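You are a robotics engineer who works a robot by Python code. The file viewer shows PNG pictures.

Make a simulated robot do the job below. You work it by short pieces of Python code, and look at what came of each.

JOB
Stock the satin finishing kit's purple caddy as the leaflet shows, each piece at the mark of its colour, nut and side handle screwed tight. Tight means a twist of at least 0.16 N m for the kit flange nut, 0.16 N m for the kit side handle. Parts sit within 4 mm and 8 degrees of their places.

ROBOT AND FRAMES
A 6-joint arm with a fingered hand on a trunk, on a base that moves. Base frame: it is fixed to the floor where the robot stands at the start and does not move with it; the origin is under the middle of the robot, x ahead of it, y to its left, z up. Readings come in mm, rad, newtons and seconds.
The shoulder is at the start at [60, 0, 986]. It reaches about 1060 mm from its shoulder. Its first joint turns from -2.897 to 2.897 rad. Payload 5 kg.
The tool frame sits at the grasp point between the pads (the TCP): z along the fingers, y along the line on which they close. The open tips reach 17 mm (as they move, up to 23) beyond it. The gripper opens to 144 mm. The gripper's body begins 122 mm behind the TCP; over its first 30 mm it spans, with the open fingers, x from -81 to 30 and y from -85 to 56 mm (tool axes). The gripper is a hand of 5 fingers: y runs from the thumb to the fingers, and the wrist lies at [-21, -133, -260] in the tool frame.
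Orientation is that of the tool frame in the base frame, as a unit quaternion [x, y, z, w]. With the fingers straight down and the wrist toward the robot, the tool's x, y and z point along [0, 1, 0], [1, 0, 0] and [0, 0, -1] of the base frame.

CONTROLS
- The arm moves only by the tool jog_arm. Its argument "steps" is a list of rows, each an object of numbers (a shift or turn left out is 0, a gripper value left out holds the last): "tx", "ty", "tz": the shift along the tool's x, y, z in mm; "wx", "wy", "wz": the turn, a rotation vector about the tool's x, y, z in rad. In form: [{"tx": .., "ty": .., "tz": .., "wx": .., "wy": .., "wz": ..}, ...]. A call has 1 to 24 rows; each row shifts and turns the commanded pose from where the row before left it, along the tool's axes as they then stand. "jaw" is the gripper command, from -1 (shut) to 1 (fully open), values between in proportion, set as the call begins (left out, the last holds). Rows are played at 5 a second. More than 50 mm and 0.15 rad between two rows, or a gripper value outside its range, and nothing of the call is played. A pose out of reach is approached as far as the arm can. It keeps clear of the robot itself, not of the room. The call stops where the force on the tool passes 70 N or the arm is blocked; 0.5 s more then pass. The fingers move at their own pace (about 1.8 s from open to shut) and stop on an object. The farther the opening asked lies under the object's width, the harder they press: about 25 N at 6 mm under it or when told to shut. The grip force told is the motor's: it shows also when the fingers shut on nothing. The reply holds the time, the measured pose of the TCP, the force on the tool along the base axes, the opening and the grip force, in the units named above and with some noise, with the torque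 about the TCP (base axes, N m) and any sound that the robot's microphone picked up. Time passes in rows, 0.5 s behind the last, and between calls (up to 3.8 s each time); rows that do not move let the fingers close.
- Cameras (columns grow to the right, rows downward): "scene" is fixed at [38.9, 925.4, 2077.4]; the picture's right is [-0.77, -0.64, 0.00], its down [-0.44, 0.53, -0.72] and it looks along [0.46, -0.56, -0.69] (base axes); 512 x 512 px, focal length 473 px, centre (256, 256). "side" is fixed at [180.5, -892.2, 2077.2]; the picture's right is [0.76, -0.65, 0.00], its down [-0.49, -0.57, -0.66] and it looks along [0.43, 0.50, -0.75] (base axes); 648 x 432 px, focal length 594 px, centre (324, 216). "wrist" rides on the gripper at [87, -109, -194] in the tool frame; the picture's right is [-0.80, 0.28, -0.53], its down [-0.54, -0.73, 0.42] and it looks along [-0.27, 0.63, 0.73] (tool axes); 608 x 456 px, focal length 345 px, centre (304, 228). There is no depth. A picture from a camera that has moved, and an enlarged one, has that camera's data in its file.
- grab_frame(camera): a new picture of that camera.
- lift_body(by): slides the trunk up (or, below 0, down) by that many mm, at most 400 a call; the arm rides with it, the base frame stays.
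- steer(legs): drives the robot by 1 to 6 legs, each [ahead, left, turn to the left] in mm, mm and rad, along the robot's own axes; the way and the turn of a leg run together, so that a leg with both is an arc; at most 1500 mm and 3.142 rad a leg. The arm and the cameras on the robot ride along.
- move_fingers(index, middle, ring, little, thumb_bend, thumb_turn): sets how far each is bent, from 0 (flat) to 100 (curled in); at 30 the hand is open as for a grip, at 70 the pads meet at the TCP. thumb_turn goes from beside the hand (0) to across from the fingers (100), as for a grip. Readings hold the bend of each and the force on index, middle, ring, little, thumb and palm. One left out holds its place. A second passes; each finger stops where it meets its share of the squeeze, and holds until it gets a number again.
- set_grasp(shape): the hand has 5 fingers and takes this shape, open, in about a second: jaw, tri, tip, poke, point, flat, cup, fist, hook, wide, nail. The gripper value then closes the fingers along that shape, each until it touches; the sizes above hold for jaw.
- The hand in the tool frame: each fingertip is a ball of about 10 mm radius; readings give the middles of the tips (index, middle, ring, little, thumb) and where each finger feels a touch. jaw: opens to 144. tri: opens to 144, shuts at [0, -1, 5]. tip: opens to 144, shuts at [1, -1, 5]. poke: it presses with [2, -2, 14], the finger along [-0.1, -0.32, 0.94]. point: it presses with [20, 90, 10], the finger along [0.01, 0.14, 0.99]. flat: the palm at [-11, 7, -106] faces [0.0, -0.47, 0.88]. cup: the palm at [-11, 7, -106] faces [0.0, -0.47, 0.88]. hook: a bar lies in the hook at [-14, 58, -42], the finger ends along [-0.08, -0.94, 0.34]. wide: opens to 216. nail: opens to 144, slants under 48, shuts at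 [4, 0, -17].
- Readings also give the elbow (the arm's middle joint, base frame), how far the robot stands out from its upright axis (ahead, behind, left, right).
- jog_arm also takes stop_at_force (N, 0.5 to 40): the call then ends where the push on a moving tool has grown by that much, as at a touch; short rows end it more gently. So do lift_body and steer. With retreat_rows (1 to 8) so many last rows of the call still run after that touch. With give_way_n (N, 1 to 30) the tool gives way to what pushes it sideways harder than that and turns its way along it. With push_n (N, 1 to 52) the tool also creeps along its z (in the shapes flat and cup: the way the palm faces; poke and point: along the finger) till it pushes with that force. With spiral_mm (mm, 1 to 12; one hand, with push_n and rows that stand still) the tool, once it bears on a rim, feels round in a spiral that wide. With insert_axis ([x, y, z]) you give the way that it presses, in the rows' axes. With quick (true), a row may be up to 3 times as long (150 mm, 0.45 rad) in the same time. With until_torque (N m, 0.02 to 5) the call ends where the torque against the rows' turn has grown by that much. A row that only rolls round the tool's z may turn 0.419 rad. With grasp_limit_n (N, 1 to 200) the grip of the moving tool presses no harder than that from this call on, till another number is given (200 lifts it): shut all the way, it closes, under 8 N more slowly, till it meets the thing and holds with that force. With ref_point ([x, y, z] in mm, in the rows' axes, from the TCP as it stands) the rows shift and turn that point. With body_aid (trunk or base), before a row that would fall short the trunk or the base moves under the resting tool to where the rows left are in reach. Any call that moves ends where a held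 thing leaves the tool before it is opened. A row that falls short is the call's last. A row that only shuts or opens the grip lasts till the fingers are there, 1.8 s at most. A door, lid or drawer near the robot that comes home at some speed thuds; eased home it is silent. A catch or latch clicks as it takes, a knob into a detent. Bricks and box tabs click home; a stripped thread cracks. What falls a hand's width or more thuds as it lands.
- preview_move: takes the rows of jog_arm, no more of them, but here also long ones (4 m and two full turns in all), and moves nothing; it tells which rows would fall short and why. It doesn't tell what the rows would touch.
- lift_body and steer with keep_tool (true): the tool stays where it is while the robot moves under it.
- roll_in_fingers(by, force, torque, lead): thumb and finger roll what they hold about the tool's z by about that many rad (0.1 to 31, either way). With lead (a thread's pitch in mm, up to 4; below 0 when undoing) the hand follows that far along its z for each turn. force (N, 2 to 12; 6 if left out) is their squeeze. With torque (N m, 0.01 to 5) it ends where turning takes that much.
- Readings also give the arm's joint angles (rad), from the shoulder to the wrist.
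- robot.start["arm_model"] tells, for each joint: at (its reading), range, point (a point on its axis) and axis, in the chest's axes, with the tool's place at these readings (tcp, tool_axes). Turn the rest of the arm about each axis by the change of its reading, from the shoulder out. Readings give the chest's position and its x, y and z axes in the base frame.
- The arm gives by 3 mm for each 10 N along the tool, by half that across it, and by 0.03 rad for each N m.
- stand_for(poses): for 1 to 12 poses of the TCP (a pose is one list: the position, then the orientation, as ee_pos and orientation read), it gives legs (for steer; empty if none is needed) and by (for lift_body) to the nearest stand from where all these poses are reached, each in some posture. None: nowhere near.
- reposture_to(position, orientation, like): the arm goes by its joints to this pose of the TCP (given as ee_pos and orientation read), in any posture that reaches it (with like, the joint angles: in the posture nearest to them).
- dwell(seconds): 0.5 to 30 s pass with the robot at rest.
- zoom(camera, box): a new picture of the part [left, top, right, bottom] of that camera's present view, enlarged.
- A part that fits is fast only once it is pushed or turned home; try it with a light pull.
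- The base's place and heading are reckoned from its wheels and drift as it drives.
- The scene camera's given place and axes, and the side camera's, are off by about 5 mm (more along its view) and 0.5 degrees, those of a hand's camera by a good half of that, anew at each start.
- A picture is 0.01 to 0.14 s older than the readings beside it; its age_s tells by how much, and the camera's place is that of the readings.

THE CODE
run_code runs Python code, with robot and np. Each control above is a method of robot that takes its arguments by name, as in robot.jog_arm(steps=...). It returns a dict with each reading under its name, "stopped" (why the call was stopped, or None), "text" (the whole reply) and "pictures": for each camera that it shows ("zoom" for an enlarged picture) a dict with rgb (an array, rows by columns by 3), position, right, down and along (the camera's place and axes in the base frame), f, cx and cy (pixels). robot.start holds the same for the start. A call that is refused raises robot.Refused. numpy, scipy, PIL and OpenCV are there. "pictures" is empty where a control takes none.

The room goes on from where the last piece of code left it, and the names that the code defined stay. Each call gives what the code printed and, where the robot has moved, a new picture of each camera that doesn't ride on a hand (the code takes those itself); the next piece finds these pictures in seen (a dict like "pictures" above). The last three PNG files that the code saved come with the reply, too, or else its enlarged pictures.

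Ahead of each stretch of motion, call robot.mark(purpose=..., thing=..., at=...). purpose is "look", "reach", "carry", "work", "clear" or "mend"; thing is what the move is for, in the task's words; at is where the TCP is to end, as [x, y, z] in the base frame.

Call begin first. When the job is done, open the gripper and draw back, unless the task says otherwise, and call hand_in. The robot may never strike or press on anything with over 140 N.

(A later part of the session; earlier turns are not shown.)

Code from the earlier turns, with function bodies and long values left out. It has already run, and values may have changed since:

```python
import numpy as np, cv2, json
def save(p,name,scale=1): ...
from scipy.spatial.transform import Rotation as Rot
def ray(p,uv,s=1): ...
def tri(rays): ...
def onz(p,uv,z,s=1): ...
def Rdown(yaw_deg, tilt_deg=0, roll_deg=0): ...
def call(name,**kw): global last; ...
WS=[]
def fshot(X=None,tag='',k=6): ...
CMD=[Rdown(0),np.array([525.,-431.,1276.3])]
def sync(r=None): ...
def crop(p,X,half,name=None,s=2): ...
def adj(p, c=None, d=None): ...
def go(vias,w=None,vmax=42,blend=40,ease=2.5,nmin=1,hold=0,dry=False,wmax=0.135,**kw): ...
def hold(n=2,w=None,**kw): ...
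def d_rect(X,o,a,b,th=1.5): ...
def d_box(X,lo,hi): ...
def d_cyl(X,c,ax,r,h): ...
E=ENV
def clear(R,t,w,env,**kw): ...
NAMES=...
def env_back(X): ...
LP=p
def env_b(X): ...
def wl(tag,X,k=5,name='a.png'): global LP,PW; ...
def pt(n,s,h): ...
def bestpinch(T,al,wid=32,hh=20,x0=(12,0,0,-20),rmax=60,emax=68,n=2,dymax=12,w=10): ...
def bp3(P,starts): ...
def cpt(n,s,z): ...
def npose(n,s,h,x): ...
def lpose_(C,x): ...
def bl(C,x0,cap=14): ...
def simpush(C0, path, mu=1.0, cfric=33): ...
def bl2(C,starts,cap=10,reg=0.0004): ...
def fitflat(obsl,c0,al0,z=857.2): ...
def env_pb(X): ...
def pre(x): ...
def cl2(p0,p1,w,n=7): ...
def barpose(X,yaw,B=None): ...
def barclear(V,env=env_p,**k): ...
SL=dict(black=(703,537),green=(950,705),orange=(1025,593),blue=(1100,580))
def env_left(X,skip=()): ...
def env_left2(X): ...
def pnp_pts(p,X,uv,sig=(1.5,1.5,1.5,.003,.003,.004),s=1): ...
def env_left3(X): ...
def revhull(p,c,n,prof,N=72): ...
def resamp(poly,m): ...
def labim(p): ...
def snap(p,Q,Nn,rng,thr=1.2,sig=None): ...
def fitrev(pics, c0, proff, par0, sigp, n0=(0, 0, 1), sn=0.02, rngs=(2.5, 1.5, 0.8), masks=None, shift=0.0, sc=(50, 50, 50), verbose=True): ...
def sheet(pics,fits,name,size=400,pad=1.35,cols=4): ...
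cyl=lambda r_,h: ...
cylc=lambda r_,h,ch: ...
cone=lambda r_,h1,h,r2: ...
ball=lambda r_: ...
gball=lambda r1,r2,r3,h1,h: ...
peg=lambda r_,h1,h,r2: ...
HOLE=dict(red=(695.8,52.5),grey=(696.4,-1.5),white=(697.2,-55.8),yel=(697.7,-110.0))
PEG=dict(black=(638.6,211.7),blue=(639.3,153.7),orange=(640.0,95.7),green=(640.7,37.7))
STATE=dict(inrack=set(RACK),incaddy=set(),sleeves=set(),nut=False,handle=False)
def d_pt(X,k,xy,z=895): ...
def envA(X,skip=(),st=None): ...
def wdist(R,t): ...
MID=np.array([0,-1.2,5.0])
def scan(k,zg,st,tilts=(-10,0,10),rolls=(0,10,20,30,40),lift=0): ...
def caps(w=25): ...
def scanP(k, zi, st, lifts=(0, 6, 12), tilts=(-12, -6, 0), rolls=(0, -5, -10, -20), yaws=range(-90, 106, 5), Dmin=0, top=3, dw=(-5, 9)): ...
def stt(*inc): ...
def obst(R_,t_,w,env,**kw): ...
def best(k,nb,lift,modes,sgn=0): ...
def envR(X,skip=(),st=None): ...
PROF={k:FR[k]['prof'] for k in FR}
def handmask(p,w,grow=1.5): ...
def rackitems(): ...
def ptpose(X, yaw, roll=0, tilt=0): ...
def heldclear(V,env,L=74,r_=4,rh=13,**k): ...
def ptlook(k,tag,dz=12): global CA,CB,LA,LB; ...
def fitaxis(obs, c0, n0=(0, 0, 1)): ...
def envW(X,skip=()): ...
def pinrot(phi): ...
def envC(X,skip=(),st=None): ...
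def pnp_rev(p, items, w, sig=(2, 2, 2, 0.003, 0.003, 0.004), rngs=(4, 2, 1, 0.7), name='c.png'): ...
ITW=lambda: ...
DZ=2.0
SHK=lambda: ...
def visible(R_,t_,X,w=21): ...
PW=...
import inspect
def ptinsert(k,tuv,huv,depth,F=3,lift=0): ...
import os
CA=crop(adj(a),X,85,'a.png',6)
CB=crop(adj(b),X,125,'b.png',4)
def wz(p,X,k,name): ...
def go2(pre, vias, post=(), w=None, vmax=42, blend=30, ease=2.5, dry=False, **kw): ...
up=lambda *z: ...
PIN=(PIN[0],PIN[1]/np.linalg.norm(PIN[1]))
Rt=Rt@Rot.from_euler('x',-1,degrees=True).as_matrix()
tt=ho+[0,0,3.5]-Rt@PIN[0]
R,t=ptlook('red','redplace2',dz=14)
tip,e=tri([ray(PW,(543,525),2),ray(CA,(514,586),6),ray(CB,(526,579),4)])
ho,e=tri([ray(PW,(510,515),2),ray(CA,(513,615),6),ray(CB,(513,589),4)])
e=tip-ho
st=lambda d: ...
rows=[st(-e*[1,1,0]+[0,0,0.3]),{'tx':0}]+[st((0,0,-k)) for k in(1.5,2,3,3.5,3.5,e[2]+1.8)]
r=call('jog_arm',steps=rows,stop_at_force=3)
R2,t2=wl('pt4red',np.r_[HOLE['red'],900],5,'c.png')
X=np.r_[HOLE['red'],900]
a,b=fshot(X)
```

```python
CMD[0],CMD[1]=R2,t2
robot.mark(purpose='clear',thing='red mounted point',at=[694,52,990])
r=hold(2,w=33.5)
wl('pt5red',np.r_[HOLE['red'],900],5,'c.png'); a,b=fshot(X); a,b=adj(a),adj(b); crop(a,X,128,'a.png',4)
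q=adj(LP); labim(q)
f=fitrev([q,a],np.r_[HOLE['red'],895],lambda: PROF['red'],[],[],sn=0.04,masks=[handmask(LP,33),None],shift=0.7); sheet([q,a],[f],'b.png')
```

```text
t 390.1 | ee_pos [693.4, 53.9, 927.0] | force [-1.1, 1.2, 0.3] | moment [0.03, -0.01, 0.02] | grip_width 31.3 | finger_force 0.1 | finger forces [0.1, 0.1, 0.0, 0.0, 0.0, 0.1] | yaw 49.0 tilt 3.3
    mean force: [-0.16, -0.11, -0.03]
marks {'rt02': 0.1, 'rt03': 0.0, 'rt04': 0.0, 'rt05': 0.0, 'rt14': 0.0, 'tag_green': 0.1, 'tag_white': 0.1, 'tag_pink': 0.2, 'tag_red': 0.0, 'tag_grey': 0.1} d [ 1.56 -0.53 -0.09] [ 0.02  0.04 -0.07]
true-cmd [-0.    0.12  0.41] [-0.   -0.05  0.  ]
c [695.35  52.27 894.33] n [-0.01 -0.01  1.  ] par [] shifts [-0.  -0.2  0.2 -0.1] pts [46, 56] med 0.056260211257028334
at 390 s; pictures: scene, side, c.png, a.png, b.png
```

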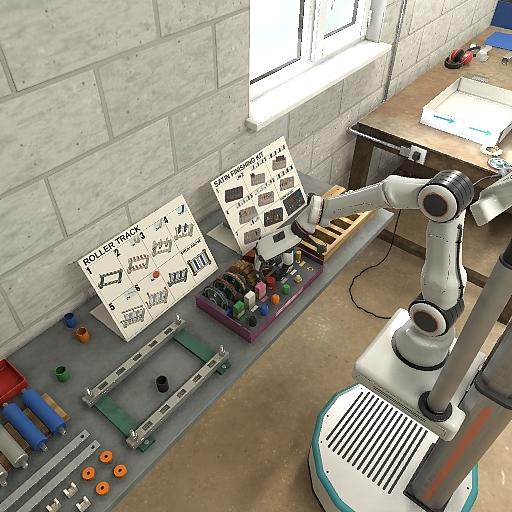

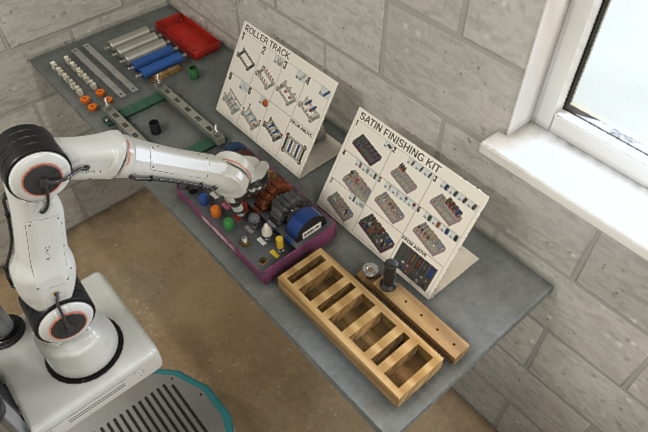

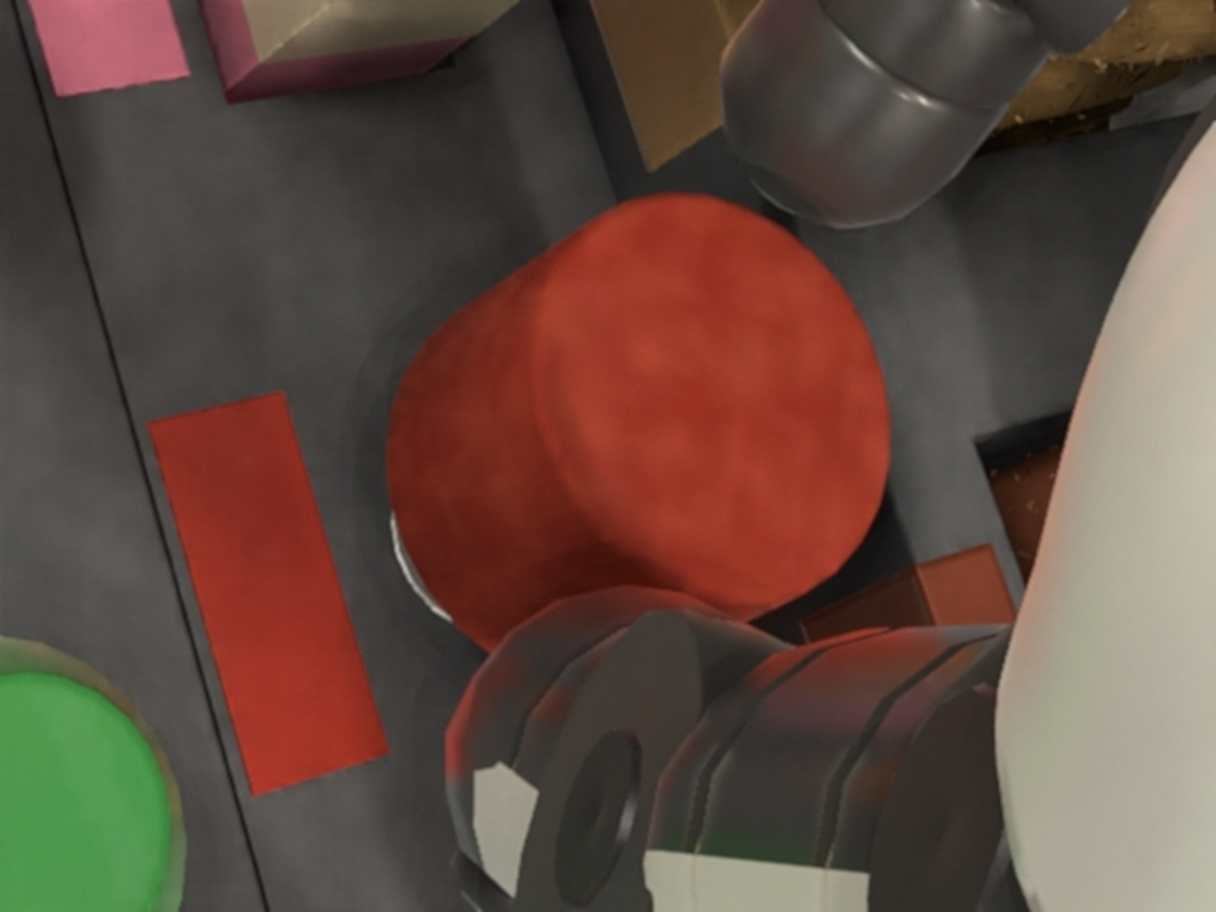

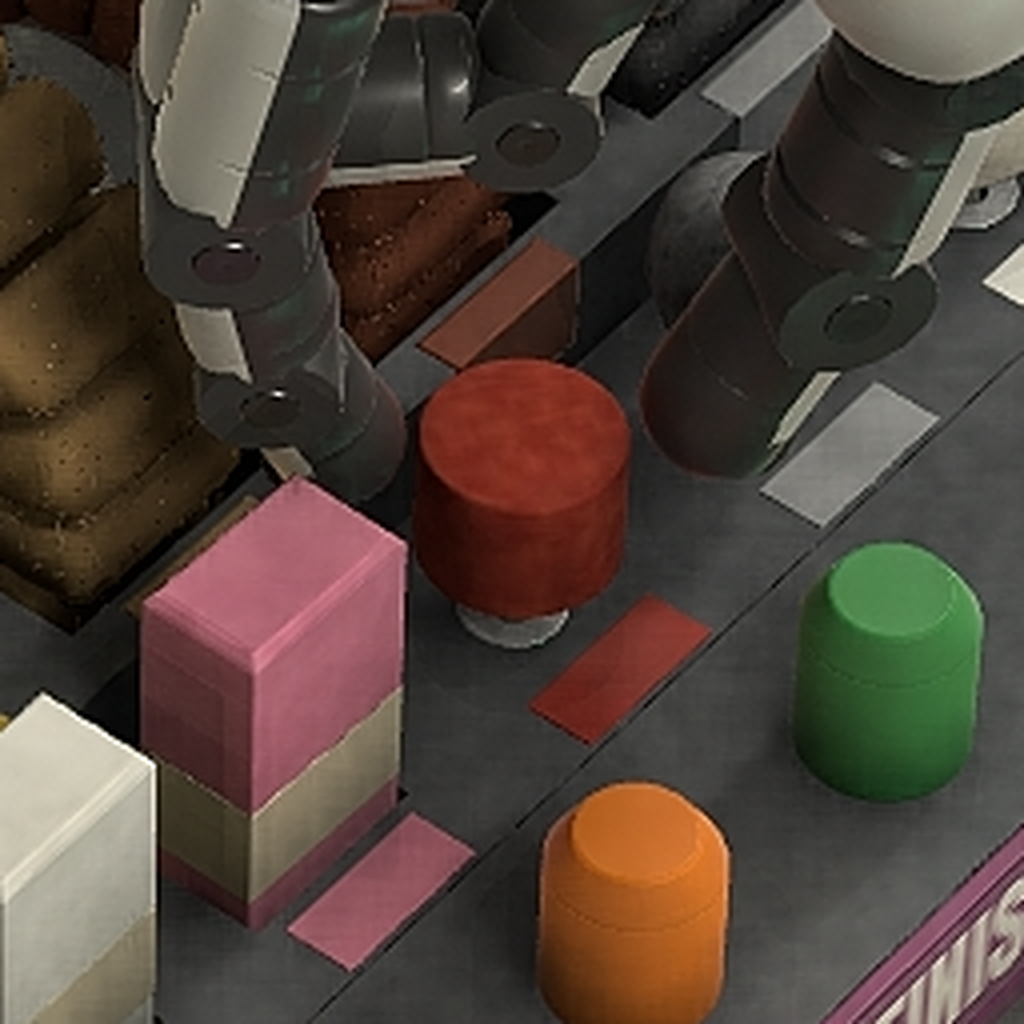

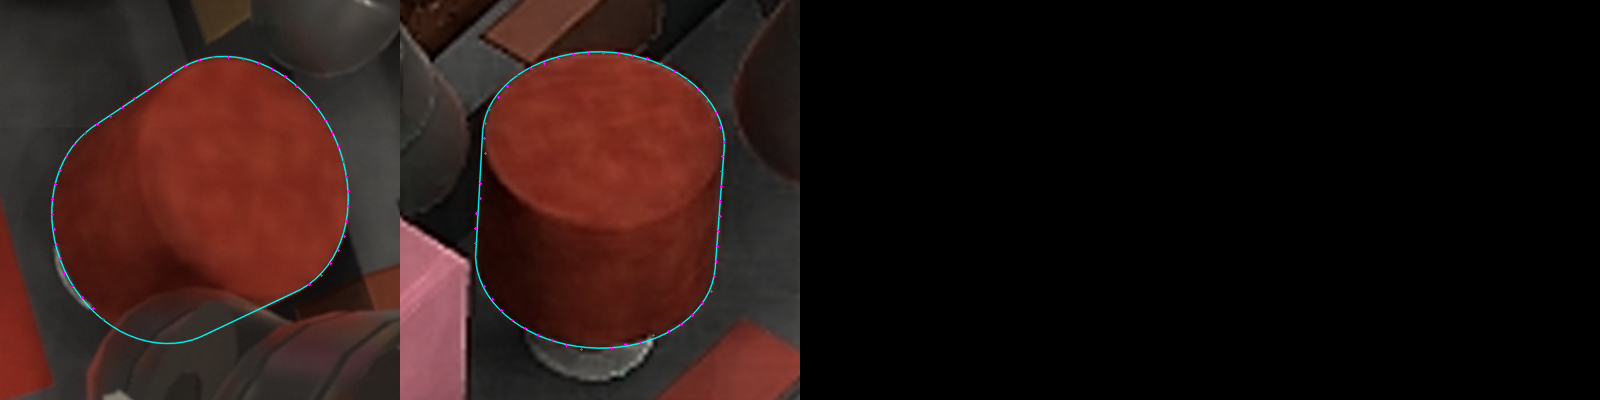

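```python
STATE['incaddy'].add('red')
print(SL); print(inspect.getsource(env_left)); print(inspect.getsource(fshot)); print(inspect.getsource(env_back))
SP={}
from PIL import Image
tiles=[]
for k,c in SL.items():
    X=np.r_[c[:2],868]; a,b=fshot(X); a,b=adj(a),adj(b); SP[k]=[a,b]
    ta=crop(a,X,64,'a.png',3); tb=crop(b,X,64,'b.png',3)
    tiles.append(np.vstack([np.array(Image.open('a.png').convert('RGB').resize((384,384))),np.array(Image.open('b.png').convert('RGB').resize((384,384)))]))
Image.fromarray(np.hstack(tiles)).save('c.png'); os.remove('a.png'); os.remove('b.png')
print([k for k in WS])
```

```text
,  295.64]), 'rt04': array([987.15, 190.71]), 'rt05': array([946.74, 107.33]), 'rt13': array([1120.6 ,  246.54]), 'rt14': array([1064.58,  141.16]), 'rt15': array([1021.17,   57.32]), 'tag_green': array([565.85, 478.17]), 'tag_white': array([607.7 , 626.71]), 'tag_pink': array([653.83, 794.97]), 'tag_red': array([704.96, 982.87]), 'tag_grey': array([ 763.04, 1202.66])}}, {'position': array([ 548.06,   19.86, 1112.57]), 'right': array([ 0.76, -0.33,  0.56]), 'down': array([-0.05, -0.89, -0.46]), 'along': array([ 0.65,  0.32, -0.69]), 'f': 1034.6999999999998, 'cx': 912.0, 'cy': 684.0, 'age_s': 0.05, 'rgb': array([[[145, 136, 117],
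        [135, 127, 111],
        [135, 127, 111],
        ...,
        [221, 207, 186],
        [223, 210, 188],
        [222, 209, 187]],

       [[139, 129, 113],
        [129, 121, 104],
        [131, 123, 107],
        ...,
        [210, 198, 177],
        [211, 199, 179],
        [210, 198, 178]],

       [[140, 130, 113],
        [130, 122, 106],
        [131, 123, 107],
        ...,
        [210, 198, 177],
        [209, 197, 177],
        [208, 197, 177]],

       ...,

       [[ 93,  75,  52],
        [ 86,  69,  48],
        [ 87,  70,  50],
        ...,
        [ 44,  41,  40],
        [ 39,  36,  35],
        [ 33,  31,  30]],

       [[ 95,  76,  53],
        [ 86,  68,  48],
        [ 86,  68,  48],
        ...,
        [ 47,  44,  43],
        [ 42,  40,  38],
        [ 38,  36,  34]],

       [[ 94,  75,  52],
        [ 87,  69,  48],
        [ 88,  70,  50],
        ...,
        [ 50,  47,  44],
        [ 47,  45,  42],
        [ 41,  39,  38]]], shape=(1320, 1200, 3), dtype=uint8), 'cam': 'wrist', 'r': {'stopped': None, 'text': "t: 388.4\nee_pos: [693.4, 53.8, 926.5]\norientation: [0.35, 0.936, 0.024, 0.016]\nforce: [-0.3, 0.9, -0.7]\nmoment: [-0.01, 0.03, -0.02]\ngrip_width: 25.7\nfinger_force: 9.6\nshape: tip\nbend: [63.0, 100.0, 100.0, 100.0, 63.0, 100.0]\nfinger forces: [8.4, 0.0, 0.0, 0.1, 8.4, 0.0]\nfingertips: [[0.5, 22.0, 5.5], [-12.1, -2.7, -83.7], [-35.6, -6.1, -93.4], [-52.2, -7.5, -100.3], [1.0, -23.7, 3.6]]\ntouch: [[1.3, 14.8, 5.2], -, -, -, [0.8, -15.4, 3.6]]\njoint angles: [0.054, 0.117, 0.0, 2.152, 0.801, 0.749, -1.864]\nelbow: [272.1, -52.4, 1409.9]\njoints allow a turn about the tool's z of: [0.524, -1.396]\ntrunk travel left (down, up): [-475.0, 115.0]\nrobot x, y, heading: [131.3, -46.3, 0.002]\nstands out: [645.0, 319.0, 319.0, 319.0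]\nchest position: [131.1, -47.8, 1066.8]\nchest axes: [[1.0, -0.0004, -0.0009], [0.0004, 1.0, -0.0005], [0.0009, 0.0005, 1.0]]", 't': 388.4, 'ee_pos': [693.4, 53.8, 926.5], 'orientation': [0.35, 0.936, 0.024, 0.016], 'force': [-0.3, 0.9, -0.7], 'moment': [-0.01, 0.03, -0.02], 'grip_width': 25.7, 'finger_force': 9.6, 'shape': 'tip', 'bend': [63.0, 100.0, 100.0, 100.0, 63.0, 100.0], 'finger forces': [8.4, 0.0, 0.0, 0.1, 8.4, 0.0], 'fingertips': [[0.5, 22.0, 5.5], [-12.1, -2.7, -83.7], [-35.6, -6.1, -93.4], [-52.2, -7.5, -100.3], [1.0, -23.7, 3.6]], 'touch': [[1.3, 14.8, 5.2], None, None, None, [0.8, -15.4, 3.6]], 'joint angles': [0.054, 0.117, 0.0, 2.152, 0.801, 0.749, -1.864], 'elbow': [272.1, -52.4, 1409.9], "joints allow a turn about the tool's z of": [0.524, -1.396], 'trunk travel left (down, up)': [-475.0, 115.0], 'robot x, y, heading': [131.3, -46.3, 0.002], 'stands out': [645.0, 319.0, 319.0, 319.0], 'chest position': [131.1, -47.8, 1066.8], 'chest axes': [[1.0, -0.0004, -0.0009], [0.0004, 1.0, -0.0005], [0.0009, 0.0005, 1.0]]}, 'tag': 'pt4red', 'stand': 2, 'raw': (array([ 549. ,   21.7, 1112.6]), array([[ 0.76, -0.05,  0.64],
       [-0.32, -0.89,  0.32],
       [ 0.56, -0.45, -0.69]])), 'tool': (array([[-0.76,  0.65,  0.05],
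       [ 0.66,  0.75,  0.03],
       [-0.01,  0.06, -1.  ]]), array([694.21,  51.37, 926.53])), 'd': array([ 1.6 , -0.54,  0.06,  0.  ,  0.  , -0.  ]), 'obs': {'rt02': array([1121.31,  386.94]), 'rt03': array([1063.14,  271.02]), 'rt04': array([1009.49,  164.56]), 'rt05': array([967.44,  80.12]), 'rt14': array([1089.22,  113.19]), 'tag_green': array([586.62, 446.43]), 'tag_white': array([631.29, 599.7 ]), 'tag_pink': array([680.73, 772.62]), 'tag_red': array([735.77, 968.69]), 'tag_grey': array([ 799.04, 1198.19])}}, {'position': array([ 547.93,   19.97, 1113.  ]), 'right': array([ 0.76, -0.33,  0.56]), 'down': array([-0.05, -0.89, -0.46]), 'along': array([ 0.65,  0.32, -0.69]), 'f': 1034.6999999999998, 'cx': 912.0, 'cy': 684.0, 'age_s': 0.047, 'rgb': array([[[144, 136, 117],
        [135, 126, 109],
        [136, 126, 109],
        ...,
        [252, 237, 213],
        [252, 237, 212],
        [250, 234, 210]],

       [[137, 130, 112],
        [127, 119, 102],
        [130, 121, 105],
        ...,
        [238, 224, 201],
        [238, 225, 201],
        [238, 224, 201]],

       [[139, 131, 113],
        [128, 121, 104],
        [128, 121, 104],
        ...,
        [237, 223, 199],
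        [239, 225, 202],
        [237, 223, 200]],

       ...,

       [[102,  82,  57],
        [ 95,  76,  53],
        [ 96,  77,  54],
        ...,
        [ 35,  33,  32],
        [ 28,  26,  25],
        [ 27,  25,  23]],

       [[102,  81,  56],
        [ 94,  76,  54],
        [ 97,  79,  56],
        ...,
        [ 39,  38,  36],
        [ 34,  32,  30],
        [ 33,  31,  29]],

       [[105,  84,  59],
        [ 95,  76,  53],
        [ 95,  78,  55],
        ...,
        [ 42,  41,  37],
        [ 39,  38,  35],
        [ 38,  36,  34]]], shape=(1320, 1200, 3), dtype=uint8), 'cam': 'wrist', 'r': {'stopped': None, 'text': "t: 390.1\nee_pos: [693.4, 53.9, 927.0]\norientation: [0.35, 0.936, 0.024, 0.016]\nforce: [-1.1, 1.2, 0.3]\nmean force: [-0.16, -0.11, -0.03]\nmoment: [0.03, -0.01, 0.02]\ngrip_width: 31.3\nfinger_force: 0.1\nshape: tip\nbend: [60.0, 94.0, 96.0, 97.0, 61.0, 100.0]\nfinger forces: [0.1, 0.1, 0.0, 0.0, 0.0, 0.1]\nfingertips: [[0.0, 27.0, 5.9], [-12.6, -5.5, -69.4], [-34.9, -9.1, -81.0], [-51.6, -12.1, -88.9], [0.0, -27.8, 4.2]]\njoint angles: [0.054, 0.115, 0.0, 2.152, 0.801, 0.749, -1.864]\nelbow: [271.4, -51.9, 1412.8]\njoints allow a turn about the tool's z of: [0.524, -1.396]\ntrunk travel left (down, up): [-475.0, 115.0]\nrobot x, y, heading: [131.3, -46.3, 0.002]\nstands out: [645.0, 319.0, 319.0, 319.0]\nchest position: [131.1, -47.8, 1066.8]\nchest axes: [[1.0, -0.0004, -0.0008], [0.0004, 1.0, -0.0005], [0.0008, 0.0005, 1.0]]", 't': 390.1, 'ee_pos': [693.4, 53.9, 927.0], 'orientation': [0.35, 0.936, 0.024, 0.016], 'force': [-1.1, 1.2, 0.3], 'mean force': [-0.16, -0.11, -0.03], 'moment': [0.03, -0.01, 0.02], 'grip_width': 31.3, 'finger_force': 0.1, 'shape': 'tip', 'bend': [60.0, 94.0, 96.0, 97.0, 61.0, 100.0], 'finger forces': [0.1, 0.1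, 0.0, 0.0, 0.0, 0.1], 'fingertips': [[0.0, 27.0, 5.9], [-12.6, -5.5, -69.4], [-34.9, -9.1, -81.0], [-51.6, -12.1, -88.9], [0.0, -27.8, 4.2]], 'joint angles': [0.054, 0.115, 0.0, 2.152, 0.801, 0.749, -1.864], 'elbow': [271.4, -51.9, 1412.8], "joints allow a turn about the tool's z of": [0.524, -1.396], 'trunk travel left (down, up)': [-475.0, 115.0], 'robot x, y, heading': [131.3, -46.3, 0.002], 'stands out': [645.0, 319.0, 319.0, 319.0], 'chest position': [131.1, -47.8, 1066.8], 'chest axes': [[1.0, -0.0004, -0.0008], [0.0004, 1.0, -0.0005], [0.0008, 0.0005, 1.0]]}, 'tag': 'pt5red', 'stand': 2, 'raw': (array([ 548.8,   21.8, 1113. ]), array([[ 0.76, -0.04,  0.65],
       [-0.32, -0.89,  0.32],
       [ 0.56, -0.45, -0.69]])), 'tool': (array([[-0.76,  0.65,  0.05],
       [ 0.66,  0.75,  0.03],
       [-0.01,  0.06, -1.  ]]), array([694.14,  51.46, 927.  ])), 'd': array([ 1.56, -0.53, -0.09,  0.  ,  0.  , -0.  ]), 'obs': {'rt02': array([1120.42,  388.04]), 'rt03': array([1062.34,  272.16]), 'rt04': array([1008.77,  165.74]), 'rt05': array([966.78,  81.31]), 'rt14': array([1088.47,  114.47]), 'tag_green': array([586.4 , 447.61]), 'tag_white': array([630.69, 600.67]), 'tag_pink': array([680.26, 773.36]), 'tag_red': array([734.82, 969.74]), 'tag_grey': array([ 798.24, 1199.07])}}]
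at 390 s; pictures: c.png
```

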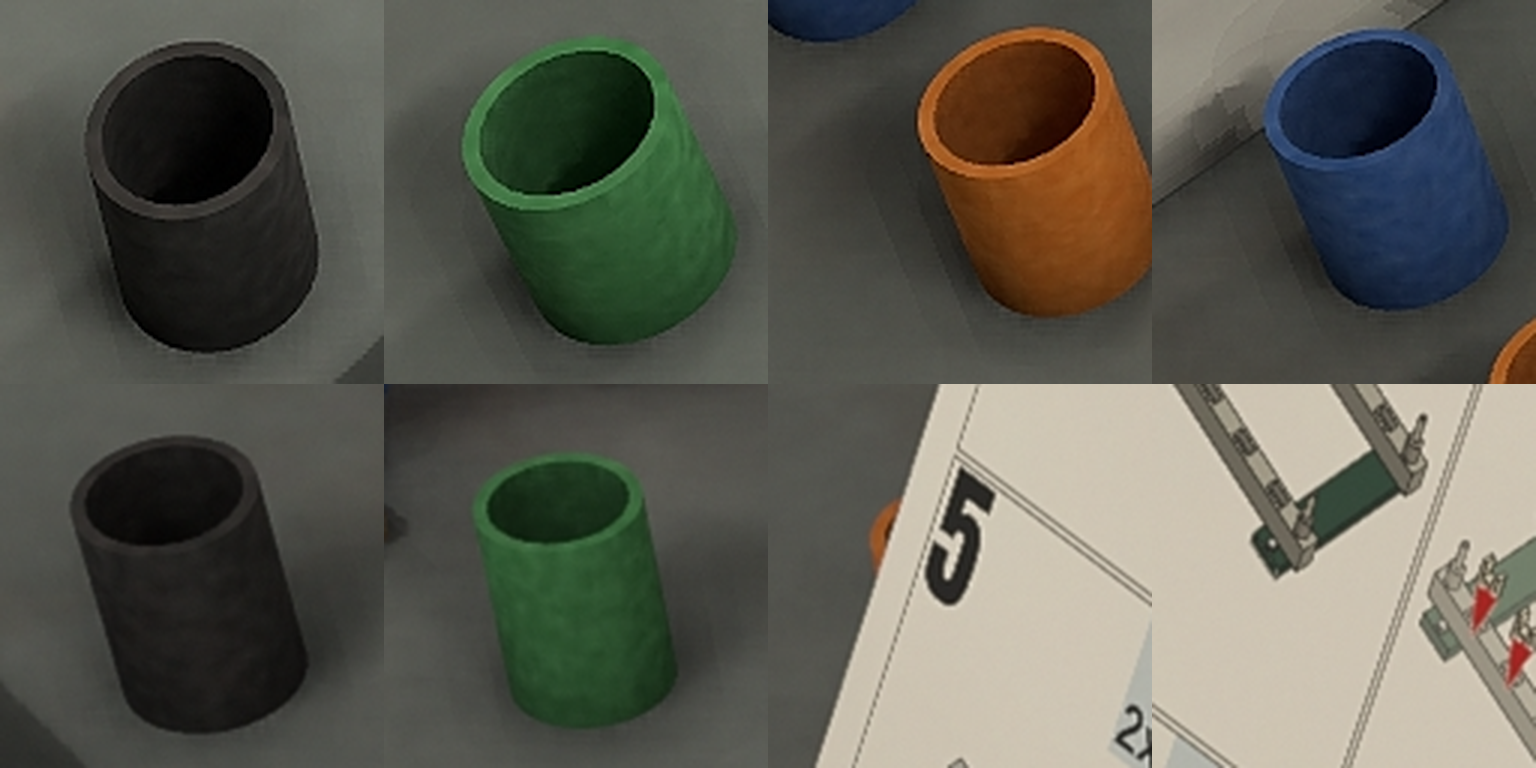

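```python
print({k:np.round(v,1) for k,v in SL.items()})
SF={}
init={'black':(0,0),'green':(0,0),'orange':(0,0),'blue':(0,0)}
for k in('black','green'):
    f=fitrev(SP[k],np.r_[SL[k][:2],850],lambda r,h:[(r,0),(r,h)],[15.5,36],[3,5],sn=1e-3,rngs=(5,3,1.5,0.8)); SF[k]=f
sheet(SP['black'],[SF['black']],'a.png'); sheet(SP['green'],[SF['green']],'b.png')
```

```text
{'black': array([703, 537]), 'green': array([950, 705]), 'orange': array([1025,  593]), 'blue': array([1100,  580])}
c [701.75 536.23 847.2 ] n [ 0. -0.  1.] par [15.94 39.83] shifts  pts [60, 60] med 0.055699708125777556
c [947.89 702.37 847.25] n [-0. -0.  1.] par [15.94 36.93] shifts  pts [51, 52] med 0.07080233824018867
at 390 s; pictures: a.png, b.png
```

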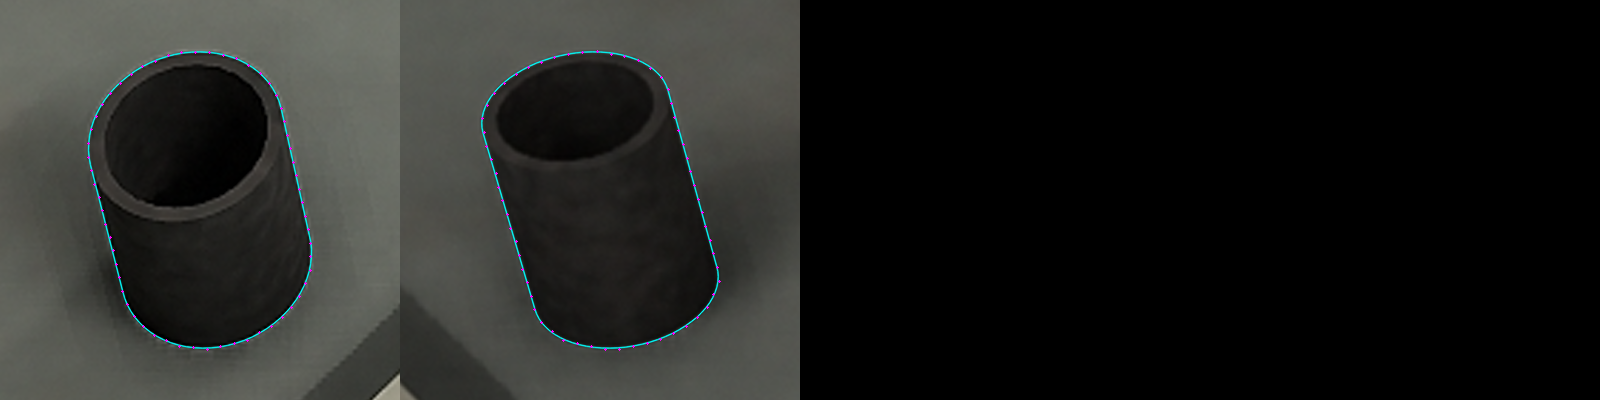

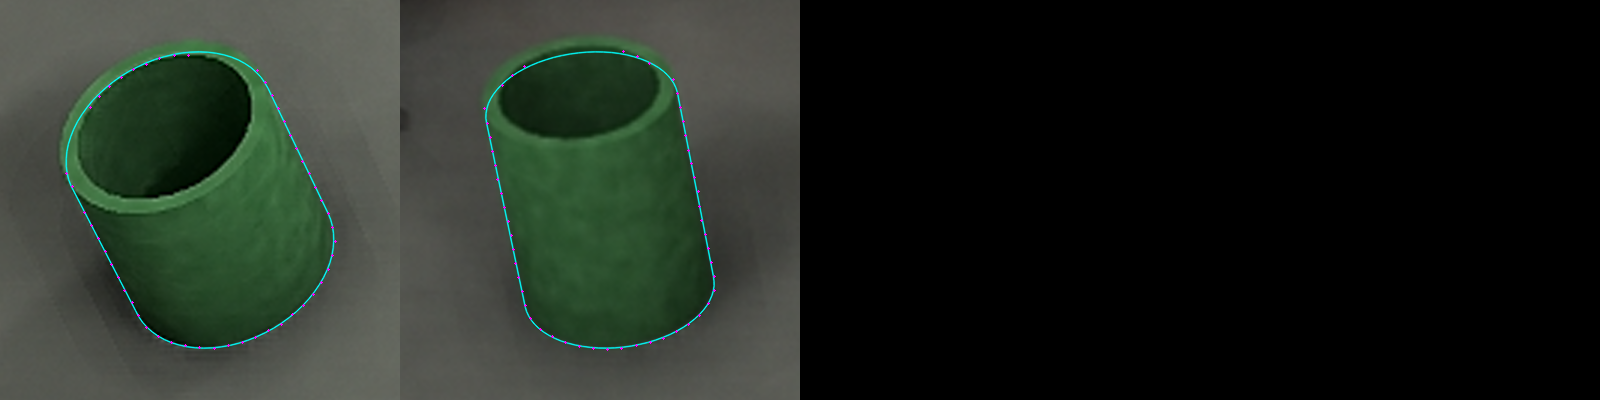

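```python
SLP=[(15.95,0),(15.95,39.9)]
SF['green']=fitrev(SP['green'],[947.9,702.4,847.2],lambda:SLP,[],[],sn=1e-3,rngs=(1.5,0.8))
for k,uv in(('orange',(1015-768,104)),('blue',(1357-1152,94))):
    X=np.r_[SL[k][:2],868]; ta=crop(SP[k][0],X,64,'a.png',3); c=onz(ta,uv,887.1,3) if 's' in inspect.signature(onz).parameters else None
    print(k,c)
    SF[k]=fitrev(SP[k][:1],np.r_[c[:2],847.2],lambda:SLP,[],[],sn=1e-3,rngs=(2,1.5,0.8),sc=(50,50,0.05))
sheet(SP['orange'][:1],[SF['orange']],'a.png'); sheet(SP['blue'][:1],[SF['blue']],'b.png')
a,b=fshot(np.array([880,600,860.])); 
pz=robot.zoom(camera='scene',box=[20,290,240,470])['pictures']['zoom']; save(pz,'c.png',2)
print([(i,p['tag']) for i,p in enumerate(WS)][-90:])
```

```text
c [947.93 702.39 847.3 ] n [-0. -0.  1.] par [] shifts  pts [60, 60] med 0.0617231511146206
orange [1018.72  581.12  887.1 ]
c [1019.01  580.94  847.2 ] n [ 0. -0.  1.] par [] shifts  pts [60] med 0.013624315157760898
blue [1100.8   571.07  887.1 ]
c [1099.62  571.58  847.2 ] n [-0. -0.  1.] par [] shifts  pts [60] med 0.003284982302436589
[(5, 'A5'), (6, 'A6'), (7, 'A7'), (8, 'A8'), (9, 'A9'), (10, 'A10'), (11, 'A11'), (12, 'A12'), (13, 'A13'), (14, 'A14'), (15, 'A15'), (16, 'A16'), (17, 'wb0'), (18, 'wb1'), (19, 'wb2'), (20, 'B0'), (21, 'B1'), (22, 'B2'), (23, 'B3'), (24, 'B4'), (25, 'B5'), (26, 'B6'), (27, 'B6'), (28, 'B7'), (29, 'B8'), (30, 'B9'), (31, 'B10'), (32, 'B11'), (33, 'B12'), (34, 'B13'), (35, 'B14'), (36, 'B15'), (37, 'B16'), (38, 'B17'), (39, 'B18'), (40, 'B19'), (41, 'B20'), (42, 'B21'), (43, 'B22'), (44, 'B23'), (45, 'green2'), (46, 'green3'), (47, 'pink'), (48, 'pinkgrip'), (49, 'pink2'), (50, 'pink3'), (51, 'pink4'), (52, 'ptW'), (53, 'ptWg'), (54, 'ptWl'), (55, 'ptW2'), (56, 'ptW3'), (57, 'ptW4'), (58, 'ptW5'), (59, 'ptY'), (60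, 'ptYl'), (61, 'ptY2'), (62, 'pt3yel'), (63, 'pt4yel'), (64, 'ptY5'), (65, 'ptWm'), (66, 'ptWm2'), (67, 'ptWm3'), (68, 'ptWm4'), (69, 'ptWm5'), (70, 'C0'), (71, 'ptWn'), (72, 'ptWn2'), (73, 'ptWn3'), (74, 'ptWo'), (75, 'pt3white'), (76, 'pt4white'), (77, 'ptWp'), (78, 'ptWq'), (79, 'ptG'), (80, 'ptG2'), (81, 'ptG3'), (82, 'ptG4'), (83, 'ptG5'), (84, 'pt3grey'), (85, 'pt3grey'), (86, 'pt4grey'), (87, 'pt5grey'), (88, 'redhov'), (89, 'redgrip'), (90, 'redheld'), (91, 'redplace'), (92, 'redplace2'), (93, 'pt4red'), (94, 'pt5red')]
at 390 s; pictures: a.png, b.png, c.png
```

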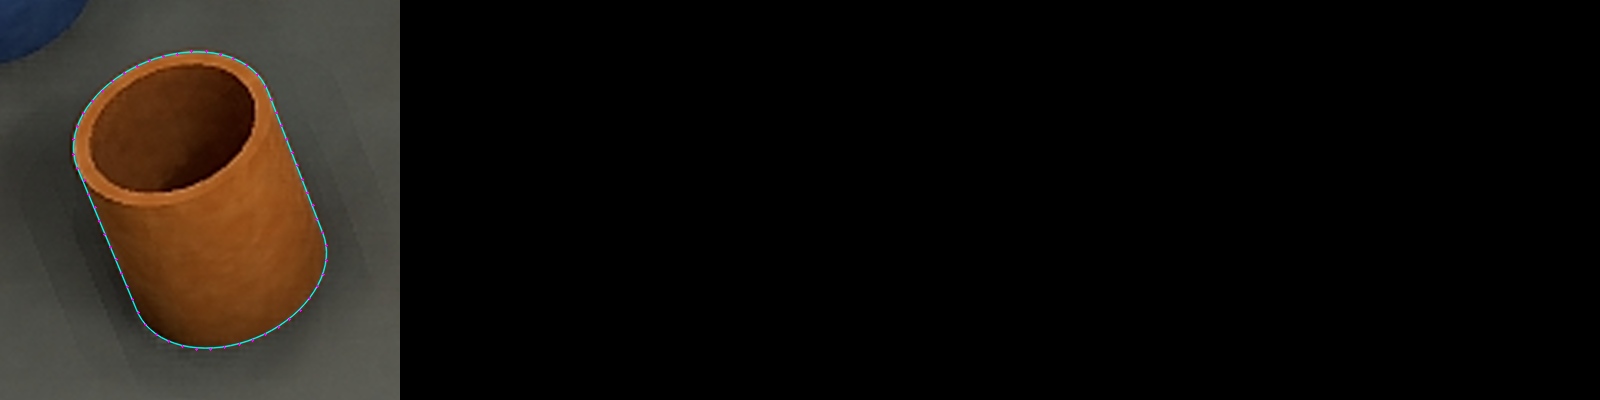

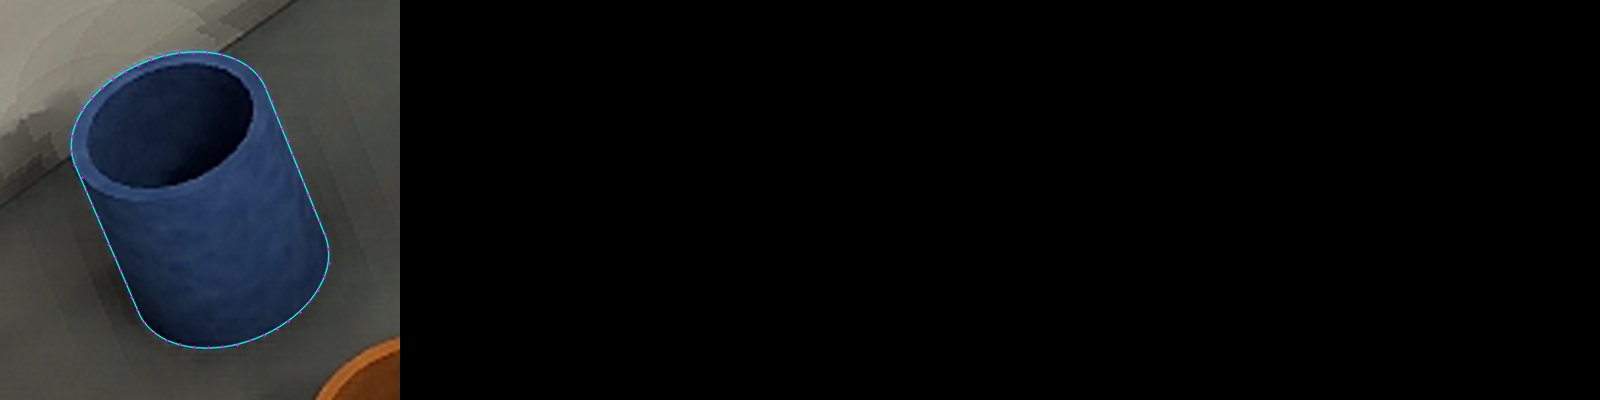

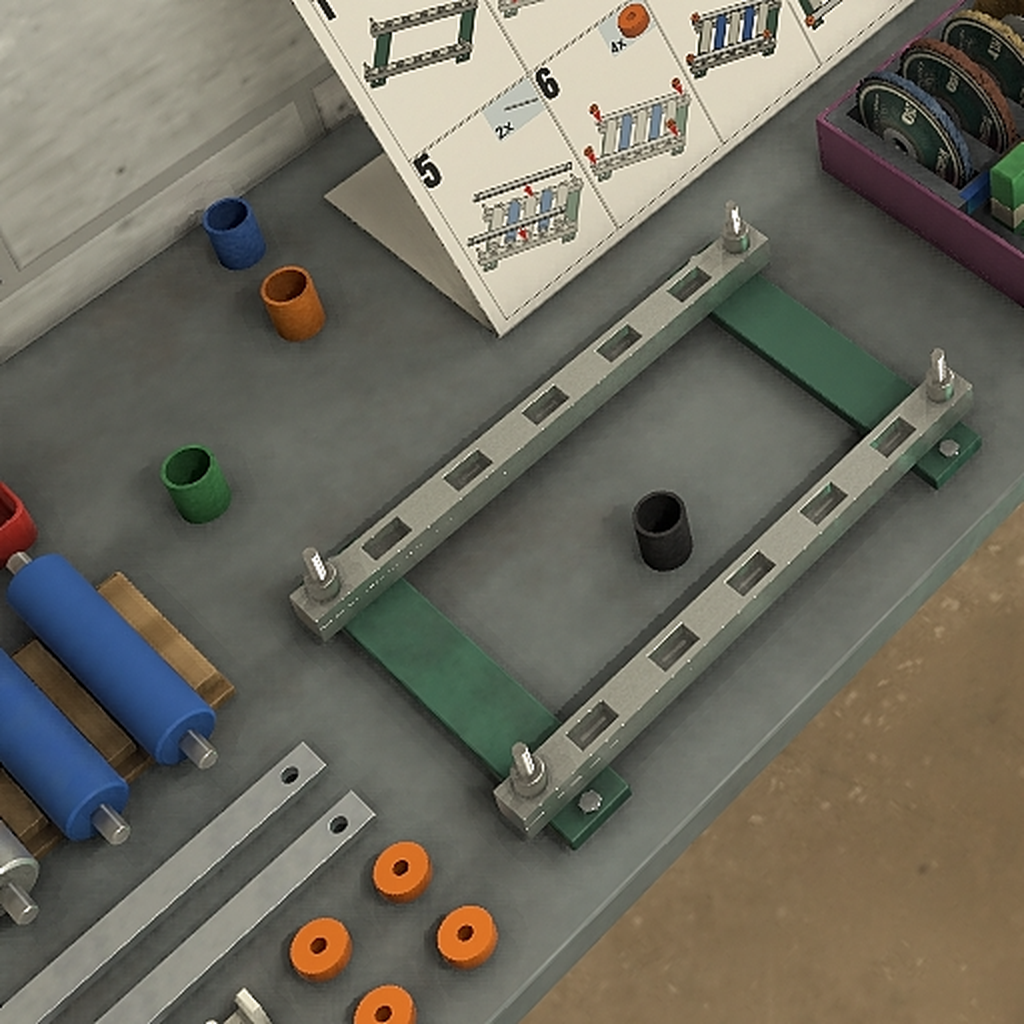

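```python
SL={k:SF[k]['c'][:2].copy() for k in SF}; print(SL)
pz['cam']='scene'; 
pzs=robot.zoom(camera='side',box=[90,50,260,190])['pictures']['zoom']; pzs['cam']='side'; save(pzs,'c.png',2); print(pz['rgb'].shape,pzs['rgb'].shape)
```

```text
{'black': array([701.75, 536.23]), 'green': array([947.93, 702.39]), 'orange': array([1019.01,  580.94]), 'blue': array([1099.62,  571.58])}
(512, 512, 3) (432, 648, 3)
at 390 s; pictures: c.png
```

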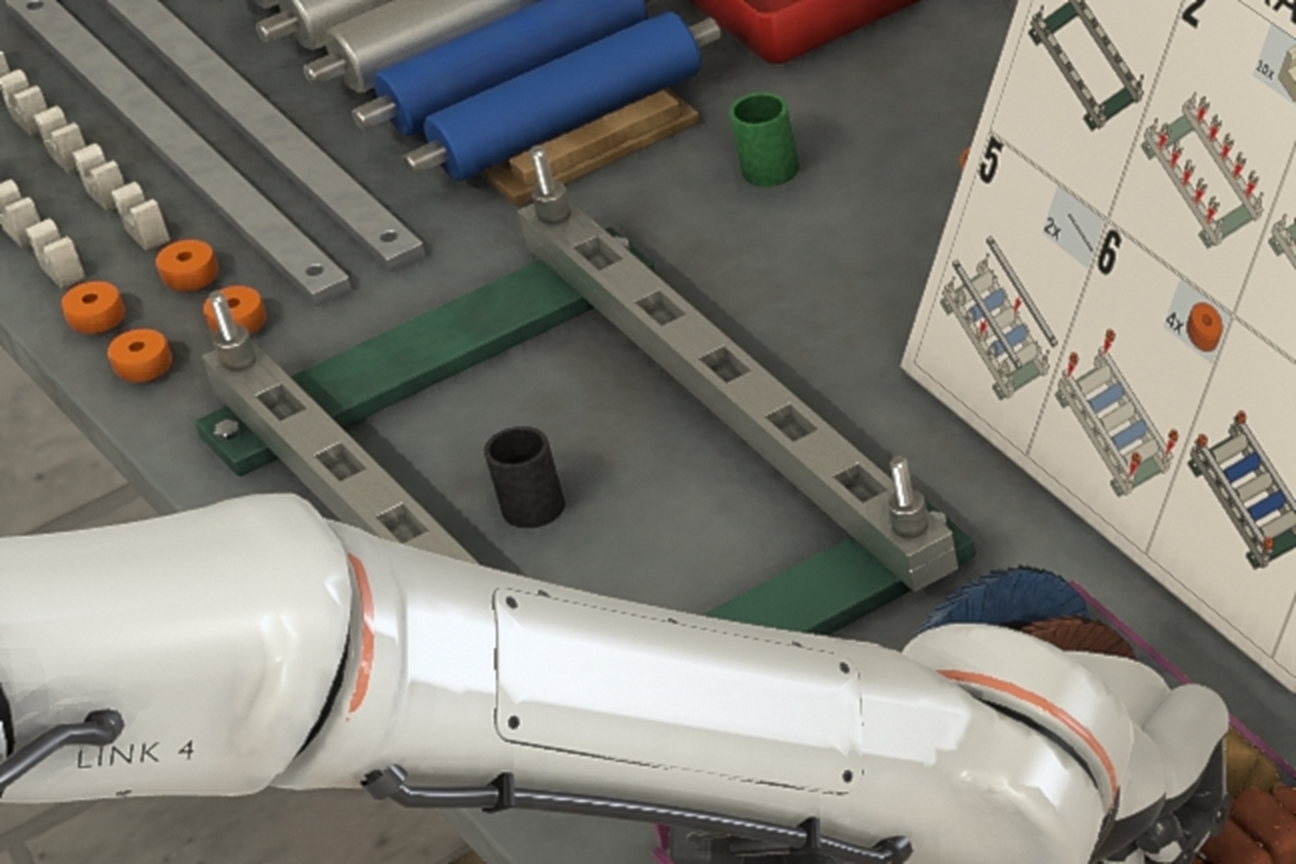

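```python
A_,B_=adj(pz),adj(pzs)
for nm,ua,ub in(('pin BL',(309,553),(538,152)),('pin FL',(519,749),(216,298)),('pin BR',(731,206),(898,463)),('railB end L front top',(322,627),(519,210)),('railF end L front',(527,818),(203,357)),('leaflet BL',(499,337),(901,366))):
    P_,e=tri([ray(A_,ua,2),ray(B_,ub,2)]); print(nm,P_.round(1),np.round(e,1))
for nm,uv,z in(('wall1',(2,361),847.5),('wall2',(200,222),847.5),('wall3',(362,113),847.5),('stand',(324,196),847.5),('stand2',(384,155),847.5),('pinFR',(939,354),915),('railF inner L',(495,790),877),('railF inner R',(943,362),877),('railF out R',(972,386),877),('railB in R',(770,238),877),('railB out L',(290,598),877),('tray',(38,527),875),('roller',(55,560),885),('wood',(120,573),855),('wood2',(234,688),855)):
    print(nm,onz(A_,uv,z,2).round(1))
print({k:E[k].round(1) for k in E if k.startswith('RT')})
print(NAMES)
P_,R_,ID=caps(44)
for i,nm in enumerate(NAMES):
    m=ID==i
    if m.any(): print(i,nm,P_[m][0].round(),P_[m][-1].round(),R_[m].max().round(1))
```

```text
pin BL [816.  697.  923.6] [0.4 0.4]
pin FL [629.5 694.6 923.6] [0.6 0.6]
pin BR [819.6 360.9 923.6] [0.2 0.2]
railB end L front top [801.1 712.7 881.9] [2.6 2.6]
railF end L front [616.6 709.1 883.3] [0.2 0.2]
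leaflet BL [903.9 503.7 851.9] [0.1 0.1]
wall1 [1142.3  728.2  847.5]
wall2 [1144.4  575.5  847.5]
wall3 [1142.5  439.5  847.5]
stand [1098.   505.   847.5]
stand2 [1097.   453.9  847.5]
pinFR [637.7 353.7 915. ]
railF inner L [645.5 709.2 877. ]
railF inner R [651.  337.8 877. ]
railF out R [624.1 339.3 877. ]
railB in R [810.6 339.9 877. ]
railB out L [831.3 712.9 877. ]
tray [989.6 783.4 875. ]
roller [953.8 790.1 885. ]
wood [938.8 766.  855. ]
wood2 [821.8 764.7 855. ]
{'RT_TL': array([1053. ,  504.9, 1112.4]), 'RT_TR': array([1061.1,   84.7, 1111.6]), 'RT_BL': array([903.8, 502.3, 852.5]), 'RT_BR': array([912.7,  82.1, 849.2])}
['idx0', 'idx1', 'idx2', 'th0', 'th1', 'th2', 'th3', 'm0', 'm1', 'm2', 'r0', 'r1', 'r2', 'l0', 'l1', 'l2', 'palmI', 'palmM', 'palmR', 'palmL', 'wr0', 'wr1', 'wrist', 'camarm', 'cam']
0 idx0 [ 0. 32.  6.] [ 3. 40.  6.] 11.5
1 idx1 [ 2. 44. -9.] [  7.  51. -43.] 13.0
2 idx2 [  7.  51. -43.] [  15.   43. -108.] 13.0
3 th0 [  0. -34.   4.] [  4. -44.   8.] 14.0
4 th1 [  0. -44. -20.] [  0. -52. -62.] 16.0
5 th2 [  0. -52. -62.] [  6. -49. -98.] 25.0
6 th3 [  6. -49. -98.] [   6.  -42. -130.] 25.0
7 m0 [ -14.   48. -105.] [-13.  36. -36.] 14.0
8 m1 [-13.  36. -36.] [-12.   0. -42.] 14.0
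9 m2 [-12.   0. -42.] [-13. -10. -72.] 13.0
10 r0 [ -44.   44. -108.] [-39.  36. -45.] 14.0
11 r1 [-39.  36. -45.] [-35.  -2. -50.] 14.0
12 r2 [-35.  -2. -50.] [-35. -12. -82.] 13.0
13 l0 [ -69.   30. -112.] [-63.  29. -54.] 14.0
14 l1 [-63.  29. -54.] [-54.  -4. -56.] 14.0
15 l2 [-54.  -5. -57.] [-51. -14. -88.] 12.0
16 palmI [  12.   35. -112.] [   5.  -55. -160.] 24.0
17 palmM [ -14.   38. -110.] [ -15.  -58. -165.] 26.0
18 palmR [ -40.   34. -114.] [ -35.  -58. -165.] 26.0
19 palmL [ -64.   26. -118.] [ -52.  -50. -160.] 24.0
20 wr0 [ -21.  -72. -180.] [ -21.  -91. -204.] 37.0
21 wr1 [ -21.  -91. -204.] [ -21. -120. -243.] 48.0
22 wrist [ -21. -133. -260.] [ -21. -133. -260.] 58.0
23 camarm [  10.  -90. -200.] [  87. -113. -200.] 9.0
24 cam [  90. -115. -202.] [  90. -115. -202.] 21.0
at 390 s; pictures: none, as the robot has not moved
```

```python
def envL(X,skip=(),st=None):
    st=st or STATE; d=env_back(X); d['bench']=X[:,2]-848; d['wall']=np.where(X[:,2]<905,1143,1147)-X[:,0]
    d['stand']=np.minimum(d_rect(X,np.array([1098,505,848.]),np.array([0,-420,0.]),np.array([-45,0,264.]),1.5),d_box(X,(904,85,846),(1098,505,851)))
    d['railF']=d_box(X,(615,338,848),(645,712,884)); d['railB']=d_box(X,(801,338,848),(833,714,884))
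    for i,c in enumerate(((630,695),(633,359),(816,697),(820,361))): d['pin%d'%i]=d_cyl(X,(*c,903),(0,0,1),9,43)
    d['tray']=d_box(X,(975,775,848),(1145,1100,885)); d['rollers']=d_box(X,(790,762,848),(965,1100,895))
    for k,c in SL.items():
        if k not in skip and k not in st['sleeves']: d['sl_'+k]=d_cyl(X,(*c,867.5),(0,0,1),16,40)
    return d
def envS(X,skip=(),st=None):
    st=st or STATE; d=envC(X,skip,st)
    for k in st['sleeves']:
        if 'peg_'+k not in skip: d['peg_'+k]=d_cyl(X,(*PEG[k],901),(0,0,1),16,40)
    d.update(envL(X,skip,st)); return d
SHB=np.array([332,133,1066.]); WR=np.array([-21,-133,-260.])
ZG=878
for k,yaws,st_ in(('black',range(30,121,15),set()),('green',range(0,91,15),set()),('orange',range(-20,71,10),set()),('blue',range(-40,61,10),{'orange'})):
    print(k); S_=dict(STATE,sleeves=st_)
    for yaw in yaws:
        row=[]
        for tilt,roll in(((0,0),(0,-10)) if k!='blue' else ((0,0),(0,15),(-10,0),(-10,15),(-20,0),(-15,-10))):
            Rr=Rdown(yaw,tilt,roll); tt=np.r_[SL[k],ZG]-Rr@MID; c=clear(Rr,tt,42,envL,skip=(k,),st=S_)
            row.append('%5.1f %-6s %-5s %3d'%(c[0],c[1],NAMES[c[2]],np.linalg.norm(tt+Rr@WR-SHB)))
        print('  ',yaw,' | '.join(row))
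```

```text
black
   30  12.5 railF  th0   422 |  11.0 railF  th0   440
   45  17.0 bench  th0   421 |  16.1 railF  th0   424
   60  17.0 bench  th0   432 |  16.4 bench  th0   420
   75  17.0 bench  th0   453 |  16.4 bench  th0   427
   90  17.0 bench  th0   481 |  16.4 bench  th0   445
   105  17.0 bench  th0   514 |  16.4 bench  th0   471
   120  17.0 bench  th0   549 |  16.4 bench  th0   503
green
   0  17.0 bench  th0   735 |  16.4 bench  th0   770
   15  17.0 bench  th0   717 |  16.4 bench  th0   742
   30  17.0 bench  th0   709 |  16.4 bench  th0   721
   45  16.9 rollers idx1  712 |  12.3 rollers idx1  710
   60   7.4 rollers idx1  725 |   5.2 rollers idx1  709
   75   3.4 rollers idx1  747 |   2.3 rollers idx1  719
   90   2.7 rollers idx1  776 |   2.5 rollers idx1  739
orange
   -20  -2.1 RT     palmL 734 |  10.3 sl_blue idx1  774
   -10  -2.1 RT     palmL 717 |   9.7 sl_blue idx0  753
   0  -3.2 RT     palmL 704 |  11.8 sl_blue idx0  733
   10  -6.2 RT     palmL 695 |  16.2 sl_blue idx0  716
   20  -9.8 RT     palmL 691 |  16.4 bench  th0   703
   30 -15.4 RT     palmL 691 |  13.4 RT     palmL 694
   40 -21.0 RT     palmL 697 |   7.8 RT     palmL 690
   50 -15.2 RT     palmR 706 |   1.3 RT     palmL 691
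   60 -18.3 RT     palmR 720 |  -3.0 RT     palmL 696
   70 -27.8 RT     wr0   737 |  -3.2 RT     palmL 706
blue
   -40 -15.0 stand  l0    830 | -18.5 stand  palmR 763 |  -5.7 stand  l0    820 | -14.6 stand  r0    753 |   5.2 stand  l0    813 |  -4.3 wall   idx1  862
   -30 -13.7 wall   idx1  809 | -21.4 stand  palmR 746 | -11.8 stand  l0    791 | -18.8 stand  palmR 728 |  -5.3 stand  l0    777 |  -5.9 wall   idx1  828
   -20 -16.4 wall   idx1  791 | -21.1 stand  palmR 735 |  -8.5 stand  palmL 765 | -21.2 RT     palmL 709 | -10.0 stand  l0    744 |  -6.5 wall   idx0  795
   -10 -17.5 wall   idx1  776 | -27.0 RT     wr0   728 |  -9.6 stand  palmL 743 | -23.0 RT     palmR 696 | -11.0 stand  palmL 716 |  -7.5 wall   idx0  764
   0 -17.1 wall   idx1  764 | -37.9 RT     wr0   728 | -13.1 stand  palmL 726 | -28.2 RT     wr0   690 | -13.7 stand  palmL 693 |  -7.3 wall   idx0  737
   10 -17.8 wall   r0    757 | -37.0 RT     wr0   733 | -19.0 stand  palmL 714 | -37.4 RT     wr0   692 | -18.9 RT     palmL 677 |  -6.0 wall   idx0  714
   20 -23.1 wall   r0    754 | -39.7 RT     wr1   744 | -25.3 RT     wr0   709 | -37.1 RT     wr0   701 | -22.9 RT     palmR 669 |  -7.8 RT     palmL 698
   30 -33.2 RT     wr0   756 | -43.3 RT     wr1   760 | -35.3 RT     wr0   710 | -39.9 RT     wr1   717 | -30.4 RT     wr0   670 | -13.8 RT     palmR 689
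   40 -37.3 RT     wr1   763 | -50.8 wall   l0    780 | -36.8 RT     wr0   718 | -45.0 RT     wr1   739 | -37.6 RT     wr0   679 | -29.6 RT     wr0   687
   50 -41.2 RT     wr1   774 | -58.9 wall   l0    804 | -38.6 RT     wr1   732 | -58.0 stand  wrist 766 | -37.1 RT     wr0   696 | -36.4 RT     wr0   693
   60 -40.0 wall   l0    789 | -64.2 wall   l0    829 | -45.8 RT     wr1   752 | -55.7 wall   l0    797 | -44.5 RT     wr1   720 | -36.7 RT     wr0   707
at 390 s; pictures: none, as the robot has not moved
```

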